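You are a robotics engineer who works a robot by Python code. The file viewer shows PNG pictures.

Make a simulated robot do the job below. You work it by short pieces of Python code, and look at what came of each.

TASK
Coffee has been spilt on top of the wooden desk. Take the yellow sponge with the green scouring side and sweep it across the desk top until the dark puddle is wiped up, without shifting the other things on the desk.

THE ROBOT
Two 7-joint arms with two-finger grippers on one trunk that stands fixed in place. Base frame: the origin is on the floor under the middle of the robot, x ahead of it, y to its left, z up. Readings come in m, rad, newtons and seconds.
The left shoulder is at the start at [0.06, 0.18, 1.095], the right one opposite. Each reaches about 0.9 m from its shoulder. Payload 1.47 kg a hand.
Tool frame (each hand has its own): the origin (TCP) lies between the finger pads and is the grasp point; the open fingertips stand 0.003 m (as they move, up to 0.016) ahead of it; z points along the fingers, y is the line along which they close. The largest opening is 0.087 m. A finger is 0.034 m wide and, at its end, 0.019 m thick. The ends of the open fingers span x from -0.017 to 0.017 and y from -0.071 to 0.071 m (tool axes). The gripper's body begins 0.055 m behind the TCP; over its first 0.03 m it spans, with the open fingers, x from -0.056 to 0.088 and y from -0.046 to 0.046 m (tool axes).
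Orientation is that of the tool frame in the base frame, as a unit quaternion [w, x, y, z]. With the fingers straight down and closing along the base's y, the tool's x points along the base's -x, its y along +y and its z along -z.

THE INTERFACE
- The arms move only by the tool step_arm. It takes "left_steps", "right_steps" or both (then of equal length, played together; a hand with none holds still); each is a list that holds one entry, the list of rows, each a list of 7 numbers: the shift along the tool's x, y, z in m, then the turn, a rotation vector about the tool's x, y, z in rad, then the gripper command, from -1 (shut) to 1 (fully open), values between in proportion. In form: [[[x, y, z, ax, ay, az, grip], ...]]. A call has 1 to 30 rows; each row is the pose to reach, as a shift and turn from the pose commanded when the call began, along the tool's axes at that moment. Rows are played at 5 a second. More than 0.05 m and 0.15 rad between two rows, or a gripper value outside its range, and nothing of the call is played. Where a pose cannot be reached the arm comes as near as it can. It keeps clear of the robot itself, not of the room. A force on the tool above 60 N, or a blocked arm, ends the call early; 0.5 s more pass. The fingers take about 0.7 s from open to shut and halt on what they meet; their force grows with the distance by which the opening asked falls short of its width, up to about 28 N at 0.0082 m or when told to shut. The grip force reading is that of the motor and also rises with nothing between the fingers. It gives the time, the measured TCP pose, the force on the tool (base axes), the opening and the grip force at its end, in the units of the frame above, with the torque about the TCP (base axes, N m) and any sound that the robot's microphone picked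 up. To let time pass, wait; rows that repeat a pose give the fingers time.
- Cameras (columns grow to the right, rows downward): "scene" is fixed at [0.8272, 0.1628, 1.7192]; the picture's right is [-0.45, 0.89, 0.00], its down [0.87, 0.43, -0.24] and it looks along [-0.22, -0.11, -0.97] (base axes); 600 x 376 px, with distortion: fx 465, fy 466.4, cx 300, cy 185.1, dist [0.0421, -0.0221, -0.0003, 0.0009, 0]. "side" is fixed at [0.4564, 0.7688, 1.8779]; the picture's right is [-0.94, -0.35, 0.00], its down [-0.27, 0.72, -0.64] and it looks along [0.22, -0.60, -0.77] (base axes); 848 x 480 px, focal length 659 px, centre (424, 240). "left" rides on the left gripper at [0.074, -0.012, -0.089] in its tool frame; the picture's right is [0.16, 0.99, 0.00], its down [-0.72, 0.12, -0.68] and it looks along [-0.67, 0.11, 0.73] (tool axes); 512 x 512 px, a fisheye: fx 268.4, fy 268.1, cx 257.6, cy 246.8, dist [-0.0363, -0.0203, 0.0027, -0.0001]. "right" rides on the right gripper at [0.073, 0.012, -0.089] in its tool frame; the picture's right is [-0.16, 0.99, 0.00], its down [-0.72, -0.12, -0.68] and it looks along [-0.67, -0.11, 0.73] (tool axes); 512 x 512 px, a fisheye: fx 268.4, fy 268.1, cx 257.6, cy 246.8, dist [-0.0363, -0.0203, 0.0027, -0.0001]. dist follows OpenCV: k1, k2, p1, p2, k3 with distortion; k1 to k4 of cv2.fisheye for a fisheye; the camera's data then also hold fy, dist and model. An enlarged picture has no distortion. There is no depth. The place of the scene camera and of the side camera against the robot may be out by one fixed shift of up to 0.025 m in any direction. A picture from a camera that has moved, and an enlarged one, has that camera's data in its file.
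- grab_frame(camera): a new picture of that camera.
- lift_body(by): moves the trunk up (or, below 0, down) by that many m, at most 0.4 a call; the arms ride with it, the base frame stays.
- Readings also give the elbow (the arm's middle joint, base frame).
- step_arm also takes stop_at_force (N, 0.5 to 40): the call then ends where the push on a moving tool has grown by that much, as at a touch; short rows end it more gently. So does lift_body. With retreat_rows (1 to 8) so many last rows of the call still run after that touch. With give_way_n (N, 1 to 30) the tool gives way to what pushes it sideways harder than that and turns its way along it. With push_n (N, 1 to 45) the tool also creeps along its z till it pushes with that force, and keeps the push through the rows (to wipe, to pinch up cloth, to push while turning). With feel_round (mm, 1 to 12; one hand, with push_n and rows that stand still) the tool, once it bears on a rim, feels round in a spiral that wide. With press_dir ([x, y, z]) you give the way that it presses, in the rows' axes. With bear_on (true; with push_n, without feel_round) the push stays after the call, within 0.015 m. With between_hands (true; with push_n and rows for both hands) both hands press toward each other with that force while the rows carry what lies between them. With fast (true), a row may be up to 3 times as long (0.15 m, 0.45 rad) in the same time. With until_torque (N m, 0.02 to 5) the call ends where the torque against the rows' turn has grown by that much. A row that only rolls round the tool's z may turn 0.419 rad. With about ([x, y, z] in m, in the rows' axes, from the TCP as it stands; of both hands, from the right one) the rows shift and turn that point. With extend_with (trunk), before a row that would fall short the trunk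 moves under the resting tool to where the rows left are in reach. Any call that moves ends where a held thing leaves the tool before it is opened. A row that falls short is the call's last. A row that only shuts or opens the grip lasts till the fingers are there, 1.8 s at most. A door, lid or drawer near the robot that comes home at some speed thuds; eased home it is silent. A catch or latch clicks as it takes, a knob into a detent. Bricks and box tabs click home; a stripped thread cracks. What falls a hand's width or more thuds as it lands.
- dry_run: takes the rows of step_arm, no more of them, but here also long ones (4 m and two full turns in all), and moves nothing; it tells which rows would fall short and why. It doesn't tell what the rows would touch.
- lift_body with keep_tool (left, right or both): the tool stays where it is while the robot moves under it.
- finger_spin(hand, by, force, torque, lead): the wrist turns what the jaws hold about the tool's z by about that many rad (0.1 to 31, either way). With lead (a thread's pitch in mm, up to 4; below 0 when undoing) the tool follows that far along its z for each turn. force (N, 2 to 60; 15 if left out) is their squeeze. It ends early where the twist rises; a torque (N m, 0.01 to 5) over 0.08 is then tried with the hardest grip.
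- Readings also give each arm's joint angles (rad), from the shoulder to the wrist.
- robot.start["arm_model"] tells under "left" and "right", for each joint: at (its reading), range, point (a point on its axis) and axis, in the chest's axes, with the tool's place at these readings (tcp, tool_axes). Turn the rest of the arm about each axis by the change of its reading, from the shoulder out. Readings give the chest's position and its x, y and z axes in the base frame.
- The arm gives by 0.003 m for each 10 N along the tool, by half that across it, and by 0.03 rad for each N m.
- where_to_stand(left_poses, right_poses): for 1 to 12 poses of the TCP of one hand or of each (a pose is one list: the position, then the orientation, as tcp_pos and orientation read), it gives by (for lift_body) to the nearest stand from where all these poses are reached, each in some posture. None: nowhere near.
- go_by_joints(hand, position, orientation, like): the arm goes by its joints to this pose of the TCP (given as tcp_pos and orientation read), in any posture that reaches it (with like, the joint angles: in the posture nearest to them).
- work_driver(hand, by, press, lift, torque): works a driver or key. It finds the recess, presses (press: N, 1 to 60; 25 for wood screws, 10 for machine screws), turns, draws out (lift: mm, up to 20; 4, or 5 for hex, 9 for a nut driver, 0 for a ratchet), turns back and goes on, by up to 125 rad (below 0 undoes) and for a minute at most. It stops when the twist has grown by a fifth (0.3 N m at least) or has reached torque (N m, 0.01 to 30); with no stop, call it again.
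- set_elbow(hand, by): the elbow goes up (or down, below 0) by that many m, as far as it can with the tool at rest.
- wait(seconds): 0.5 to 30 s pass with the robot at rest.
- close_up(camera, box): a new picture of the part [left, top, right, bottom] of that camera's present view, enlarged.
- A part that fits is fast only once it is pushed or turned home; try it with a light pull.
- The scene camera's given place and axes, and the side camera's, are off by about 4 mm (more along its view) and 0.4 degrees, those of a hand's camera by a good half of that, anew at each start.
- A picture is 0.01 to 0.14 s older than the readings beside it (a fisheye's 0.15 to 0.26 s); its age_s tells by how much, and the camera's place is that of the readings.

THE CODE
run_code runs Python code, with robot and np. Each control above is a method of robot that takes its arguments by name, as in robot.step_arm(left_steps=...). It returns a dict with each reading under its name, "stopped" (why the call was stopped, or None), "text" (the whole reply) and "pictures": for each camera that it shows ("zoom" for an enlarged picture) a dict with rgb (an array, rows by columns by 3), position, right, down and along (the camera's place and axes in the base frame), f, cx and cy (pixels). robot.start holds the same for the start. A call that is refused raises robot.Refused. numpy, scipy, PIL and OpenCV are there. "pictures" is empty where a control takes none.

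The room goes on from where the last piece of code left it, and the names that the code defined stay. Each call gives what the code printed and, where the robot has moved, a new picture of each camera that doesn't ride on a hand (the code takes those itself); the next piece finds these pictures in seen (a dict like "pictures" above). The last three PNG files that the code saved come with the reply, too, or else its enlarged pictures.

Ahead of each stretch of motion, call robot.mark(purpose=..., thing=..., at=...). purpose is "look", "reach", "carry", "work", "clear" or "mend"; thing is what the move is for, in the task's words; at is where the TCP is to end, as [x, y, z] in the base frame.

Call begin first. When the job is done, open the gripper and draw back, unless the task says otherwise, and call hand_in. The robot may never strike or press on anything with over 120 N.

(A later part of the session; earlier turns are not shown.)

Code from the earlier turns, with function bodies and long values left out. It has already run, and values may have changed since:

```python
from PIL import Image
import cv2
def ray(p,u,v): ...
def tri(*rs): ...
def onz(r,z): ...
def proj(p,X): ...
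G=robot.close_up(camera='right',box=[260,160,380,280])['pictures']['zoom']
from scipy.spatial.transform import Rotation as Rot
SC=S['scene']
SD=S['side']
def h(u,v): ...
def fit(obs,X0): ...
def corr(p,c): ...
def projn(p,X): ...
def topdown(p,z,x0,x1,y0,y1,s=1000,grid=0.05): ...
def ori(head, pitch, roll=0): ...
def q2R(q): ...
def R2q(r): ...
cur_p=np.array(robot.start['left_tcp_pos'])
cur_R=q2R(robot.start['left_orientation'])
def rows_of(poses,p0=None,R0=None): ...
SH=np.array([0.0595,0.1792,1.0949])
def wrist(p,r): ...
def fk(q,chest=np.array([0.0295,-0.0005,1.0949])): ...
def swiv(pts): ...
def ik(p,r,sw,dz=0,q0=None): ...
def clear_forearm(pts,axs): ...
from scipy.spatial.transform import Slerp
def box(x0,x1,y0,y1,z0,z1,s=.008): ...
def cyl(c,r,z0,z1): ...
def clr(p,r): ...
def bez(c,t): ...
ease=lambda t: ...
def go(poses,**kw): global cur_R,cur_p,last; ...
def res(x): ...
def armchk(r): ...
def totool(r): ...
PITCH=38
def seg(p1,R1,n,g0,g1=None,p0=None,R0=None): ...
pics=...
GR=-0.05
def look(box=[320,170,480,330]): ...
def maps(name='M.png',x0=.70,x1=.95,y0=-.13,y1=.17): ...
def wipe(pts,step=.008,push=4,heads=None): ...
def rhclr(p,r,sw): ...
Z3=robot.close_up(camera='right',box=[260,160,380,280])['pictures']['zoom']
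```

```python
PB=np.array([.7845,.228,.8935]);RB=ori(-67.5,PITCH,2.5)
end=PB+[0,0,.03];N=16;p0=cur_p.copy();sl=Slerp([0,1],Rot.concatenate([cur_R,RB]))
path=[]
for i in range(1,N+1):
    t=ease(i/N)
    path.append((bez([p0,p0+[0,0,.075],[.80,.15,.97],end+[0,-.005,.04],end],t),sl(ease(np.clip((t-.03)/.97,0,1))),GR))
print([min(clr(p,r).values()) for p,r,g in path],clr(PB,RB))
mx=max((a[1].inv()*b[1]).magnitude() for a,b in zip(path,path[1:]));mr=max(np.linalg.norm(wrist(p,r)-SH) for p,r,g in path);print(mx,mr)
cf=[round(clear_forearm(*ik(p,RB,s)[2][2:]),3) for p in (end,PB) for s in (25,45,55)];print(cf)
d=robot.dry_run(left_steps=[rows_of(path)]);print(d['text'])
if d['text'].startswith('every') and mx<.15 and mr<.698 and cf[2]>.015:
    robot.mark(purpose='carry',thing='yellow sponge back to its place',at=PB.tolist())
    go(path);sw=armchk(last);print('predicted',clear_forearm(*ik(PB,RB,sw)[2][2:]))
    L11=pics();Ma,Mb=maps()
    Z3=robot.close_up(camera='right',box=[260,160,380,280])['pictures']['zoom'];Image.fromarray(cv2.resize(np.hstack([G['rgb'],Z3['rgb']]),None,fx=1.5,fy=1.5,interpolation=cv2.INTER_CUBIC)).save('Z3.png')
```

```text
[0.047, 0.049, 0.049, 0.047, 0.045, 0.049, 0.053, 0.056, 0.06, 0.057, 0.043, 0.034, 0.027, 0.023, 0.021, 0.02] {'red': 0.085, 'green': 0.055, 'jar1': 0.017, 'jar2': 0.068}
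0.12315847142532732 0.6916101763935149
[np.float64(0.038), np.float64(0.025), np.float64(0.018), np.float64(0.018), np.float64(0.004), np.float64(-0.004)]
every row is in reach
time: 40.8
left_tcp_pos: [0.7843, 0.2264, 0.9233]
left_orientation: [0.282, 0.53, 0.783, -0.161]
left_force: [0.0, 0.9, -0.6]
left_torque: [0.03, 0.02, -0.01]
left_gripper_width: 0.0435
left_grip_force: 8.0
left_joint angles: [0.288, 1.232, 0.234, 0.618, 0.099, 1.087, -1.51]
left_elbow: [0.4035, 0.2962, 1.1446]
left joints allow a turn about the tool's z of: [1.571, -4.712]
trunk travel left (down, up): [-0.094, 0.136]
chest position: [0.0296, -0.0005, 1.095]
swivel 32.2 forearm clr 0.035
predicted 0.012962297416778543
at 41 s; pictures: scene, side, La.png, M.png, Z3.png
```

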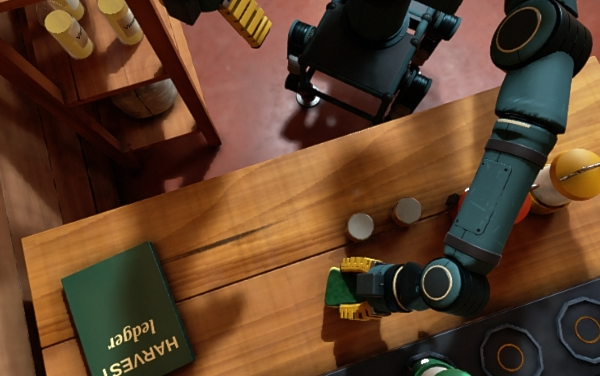

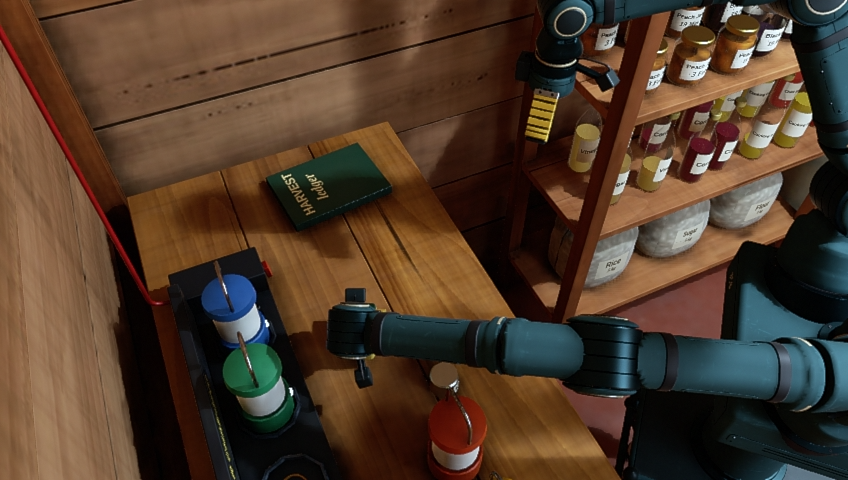

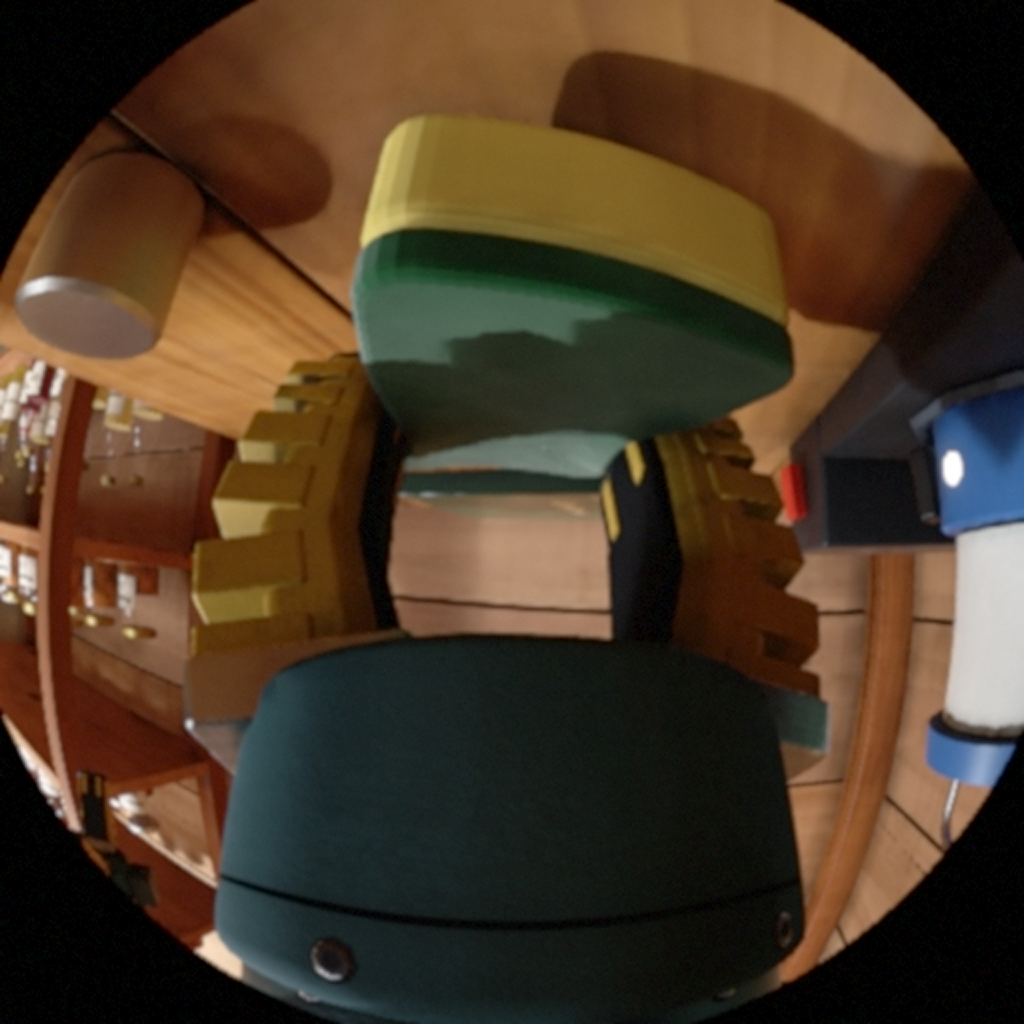

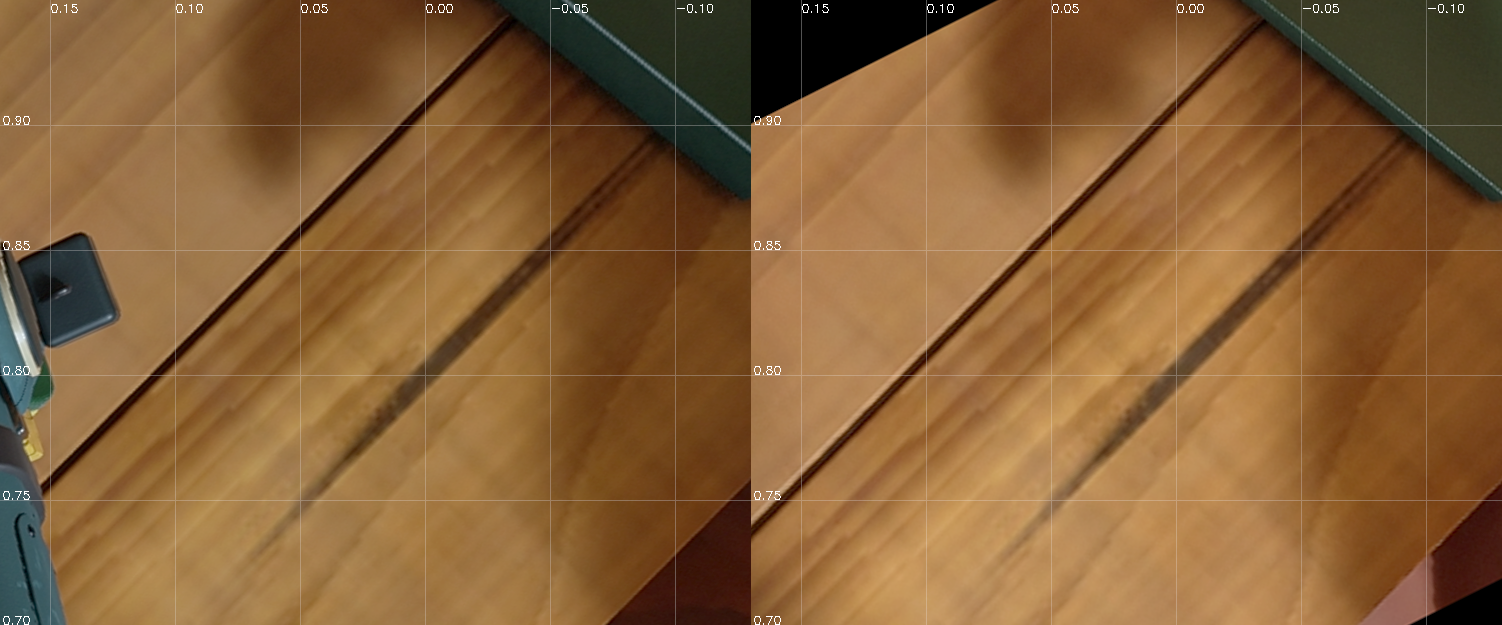

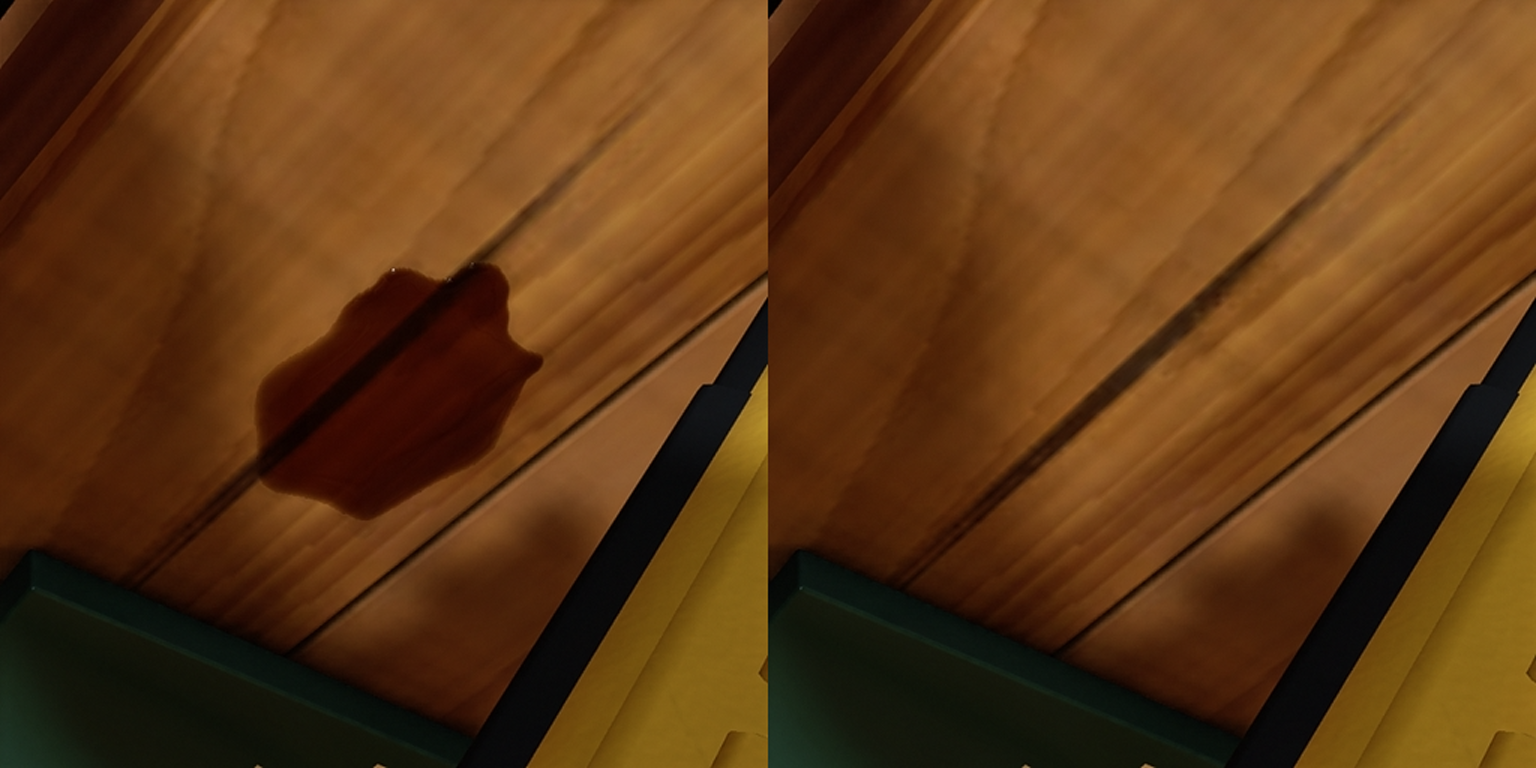

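```python
PB=np.array([.7848,.226,.8945])
robot.mark(purpose='carry',thing='yellow sponge back to its place',at=PB.tolist())
go(seg(PB,RB,5,GR));armchk(last)
if not last['stopped']:
    END=np.array([.63,.215,1.14]);RE=ori(-35,20,0);N=13;sl=Slerp([0,1],Rot.concatenate([RB,RE]))
    path=[(PB,RB,.4),(PB,RB,.8)]
    for i in range(1,N+1):
        t=ease(i/N);path.append((bez([PB,PB+[0,.005,.13],[.73,.22,1.11],END],t),sl(ease(np.clip((t-.1)/.9,0,1))),.8+.2*np.clip((t-.2)/.3,0,1)))
    mx=max((a[1].inv()*b[1]).magnitude() for a,b in zip(path,path[1:]));mr=max(np.linalg.norm(wrist(p,r)-SH) for p,r,g in path)
    cl=[min(clr(p,r).values()) for p,r,g in path];print(mx,mr,cl)
    if mx<.15 and mr<.698 and min(cl)>.012:
        robot.mark(purpose='clear',thing='yellow sponge',at=END.tolist())
        go(path)
        a=robot.grab_frame(camera='scene')['pictures']['scene'];b=robot.grab_frame(camera='side')['pictures']['side']
        Image.fromarray(cv2.resize(cv2.addWeighted(a['rgb'],.5,SC['rgb'],.5,0),None,fx=2,fy=2)).save('b1.png')
        Image.fromarray(cv2.addWeighted(b['rgb'],.5,SD['rgb'],.5,0)).save('b2.png')
        Z=robot.close_up(camera='scene',box=[150,180,430,355])['pictures']['zoom'];Image.fromarray(cv2.resize(Z['rgb'],None,fx=2,fy=2,interpolation=cv2.INTER_CUBIC)).save('Z.png')
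```

```text
time: 42.2
left_tcp_pos: [0.7868, 0.2263, 0.8939]
left_orientation: [0.282, 0.53, 0.783, -0.161]
left_force: [-0.3, 0.0, 2.8]
left_torque: [0.01, -0.01, 0.0]
left_gripper_width: 0.0435
left_grip_force: 9.0
left_joint angles: [0.298, 1.29, 0.237, 0.581, 0.098, 1.07, -1.534]
left_elbow: [0.4069, 0.2929, 1.1217]
left joints allow a turn about the tool's z of: [1.571, -4.712]
trunk travel left (down, up): [-0.094, 0.136]
chest position: [0.0293, -0.0006, 1.095]
swivel 32.5 forearm clr 0.015
0.12324045665261335 0.692897567467732 [0.017, 0.017, 0.018, 0.018, 0.033, 0.061, 0.082, 0.081, 0.088, 0.098, 0.111, 0.126, 0.137, 0.141, 0.139]
time: 46.3
left_tcp_pos: [0.6302, 0.2138, 1.1404]
left_orientation: [0.164, 0.295, 0.94, -0.05]
left_force: [0.1, -0.1, -0.1]
left_torque: [-0.01, -0.01, -0.01]
left_gripper_width: 0.087
left_grip_force: 0.0
left_joint angles: [-0.096, 0.436, -0.105, 1.478, -0.124, 0.946, -0.593]
left_elbow: [0.2449, 0.2721, 1.3927]
left joints allow a turn about the tool's z of: [2.618, -4.363]
trunk travel left (down, up): [-0.094, 0.136]
chest position: [0.0295, -0.0004, 1.095]
at 46 s; pictures: scene, side, b1.png, b2.png, Z.png
```

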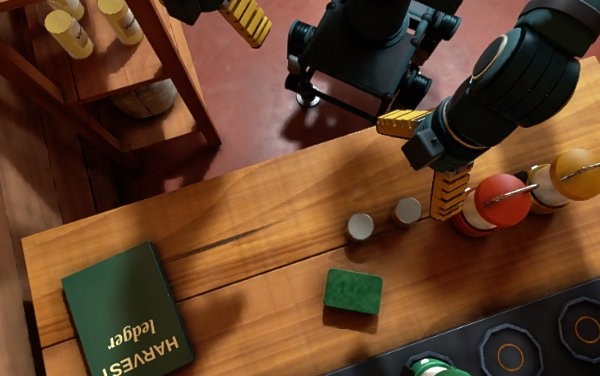

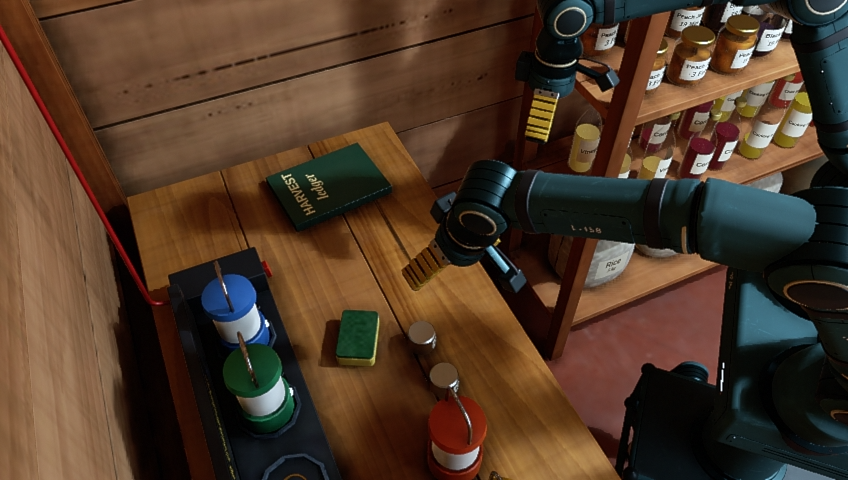

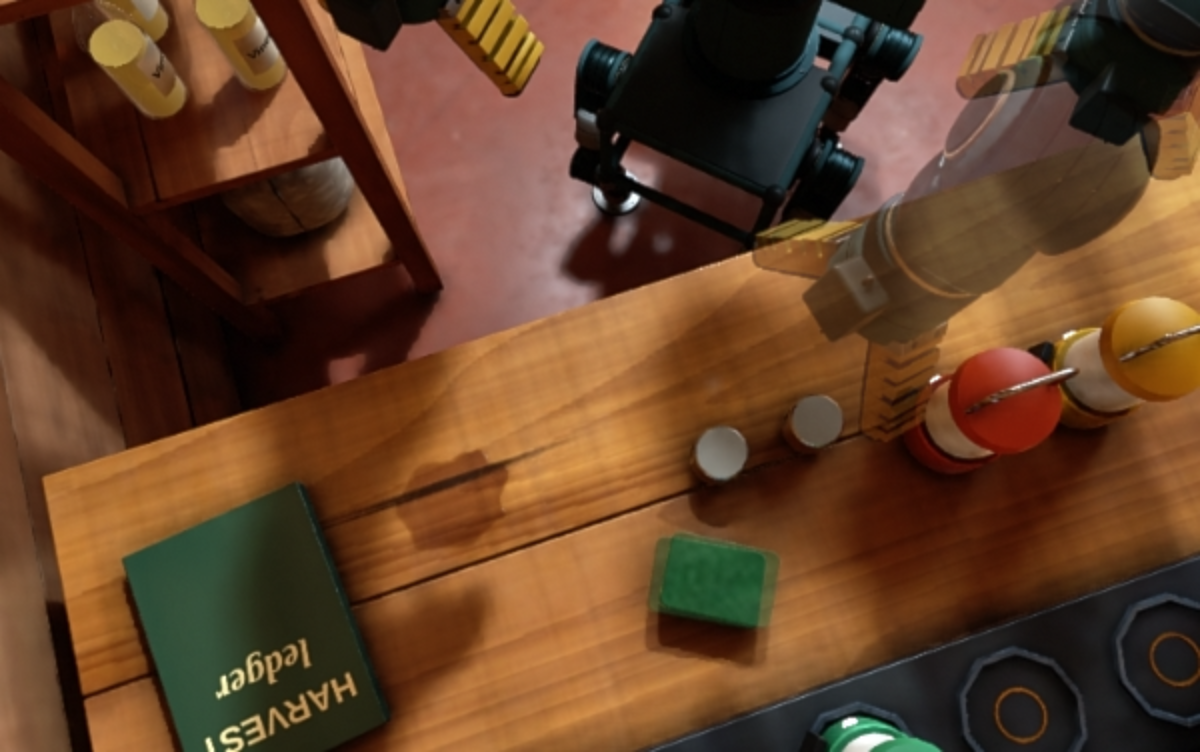

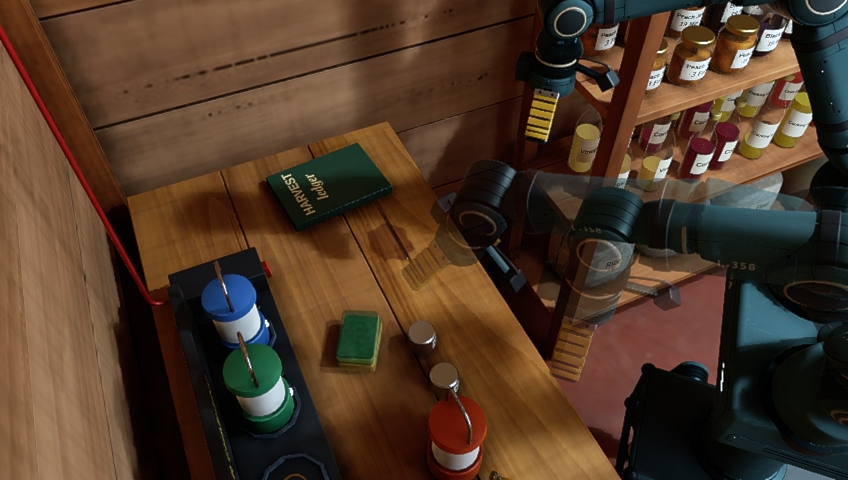

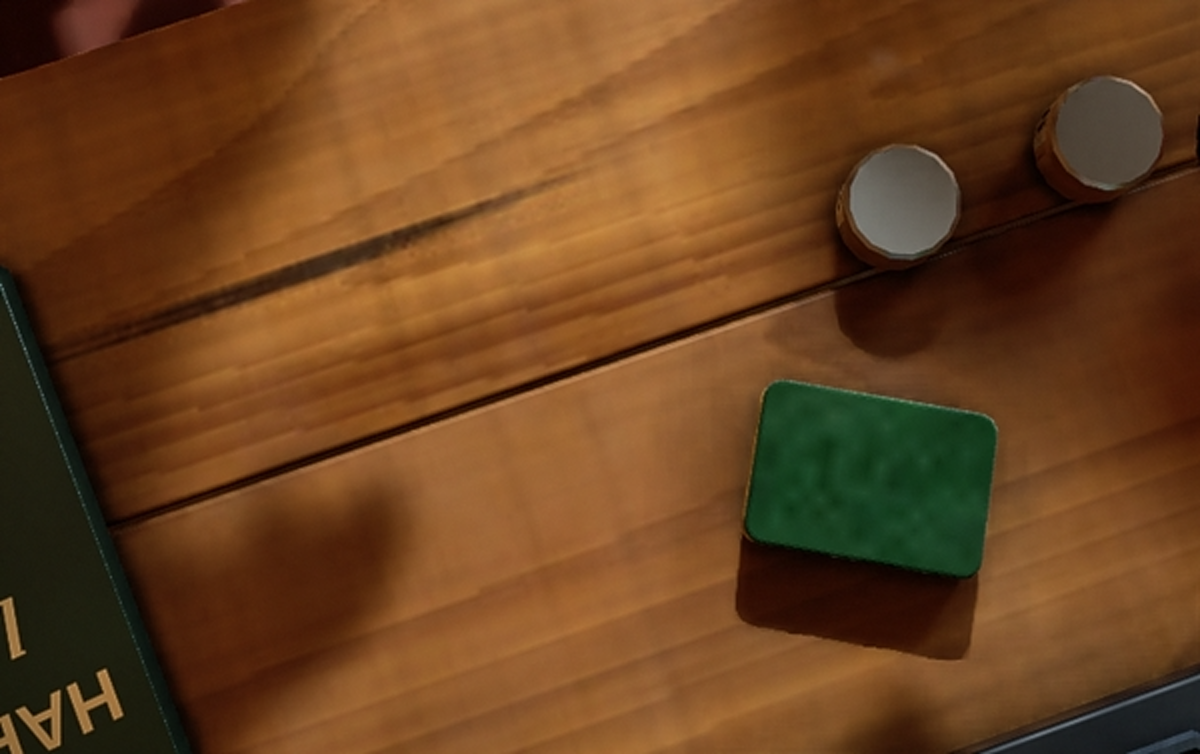

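Request:
hand_in()

```text
Handed in.
```

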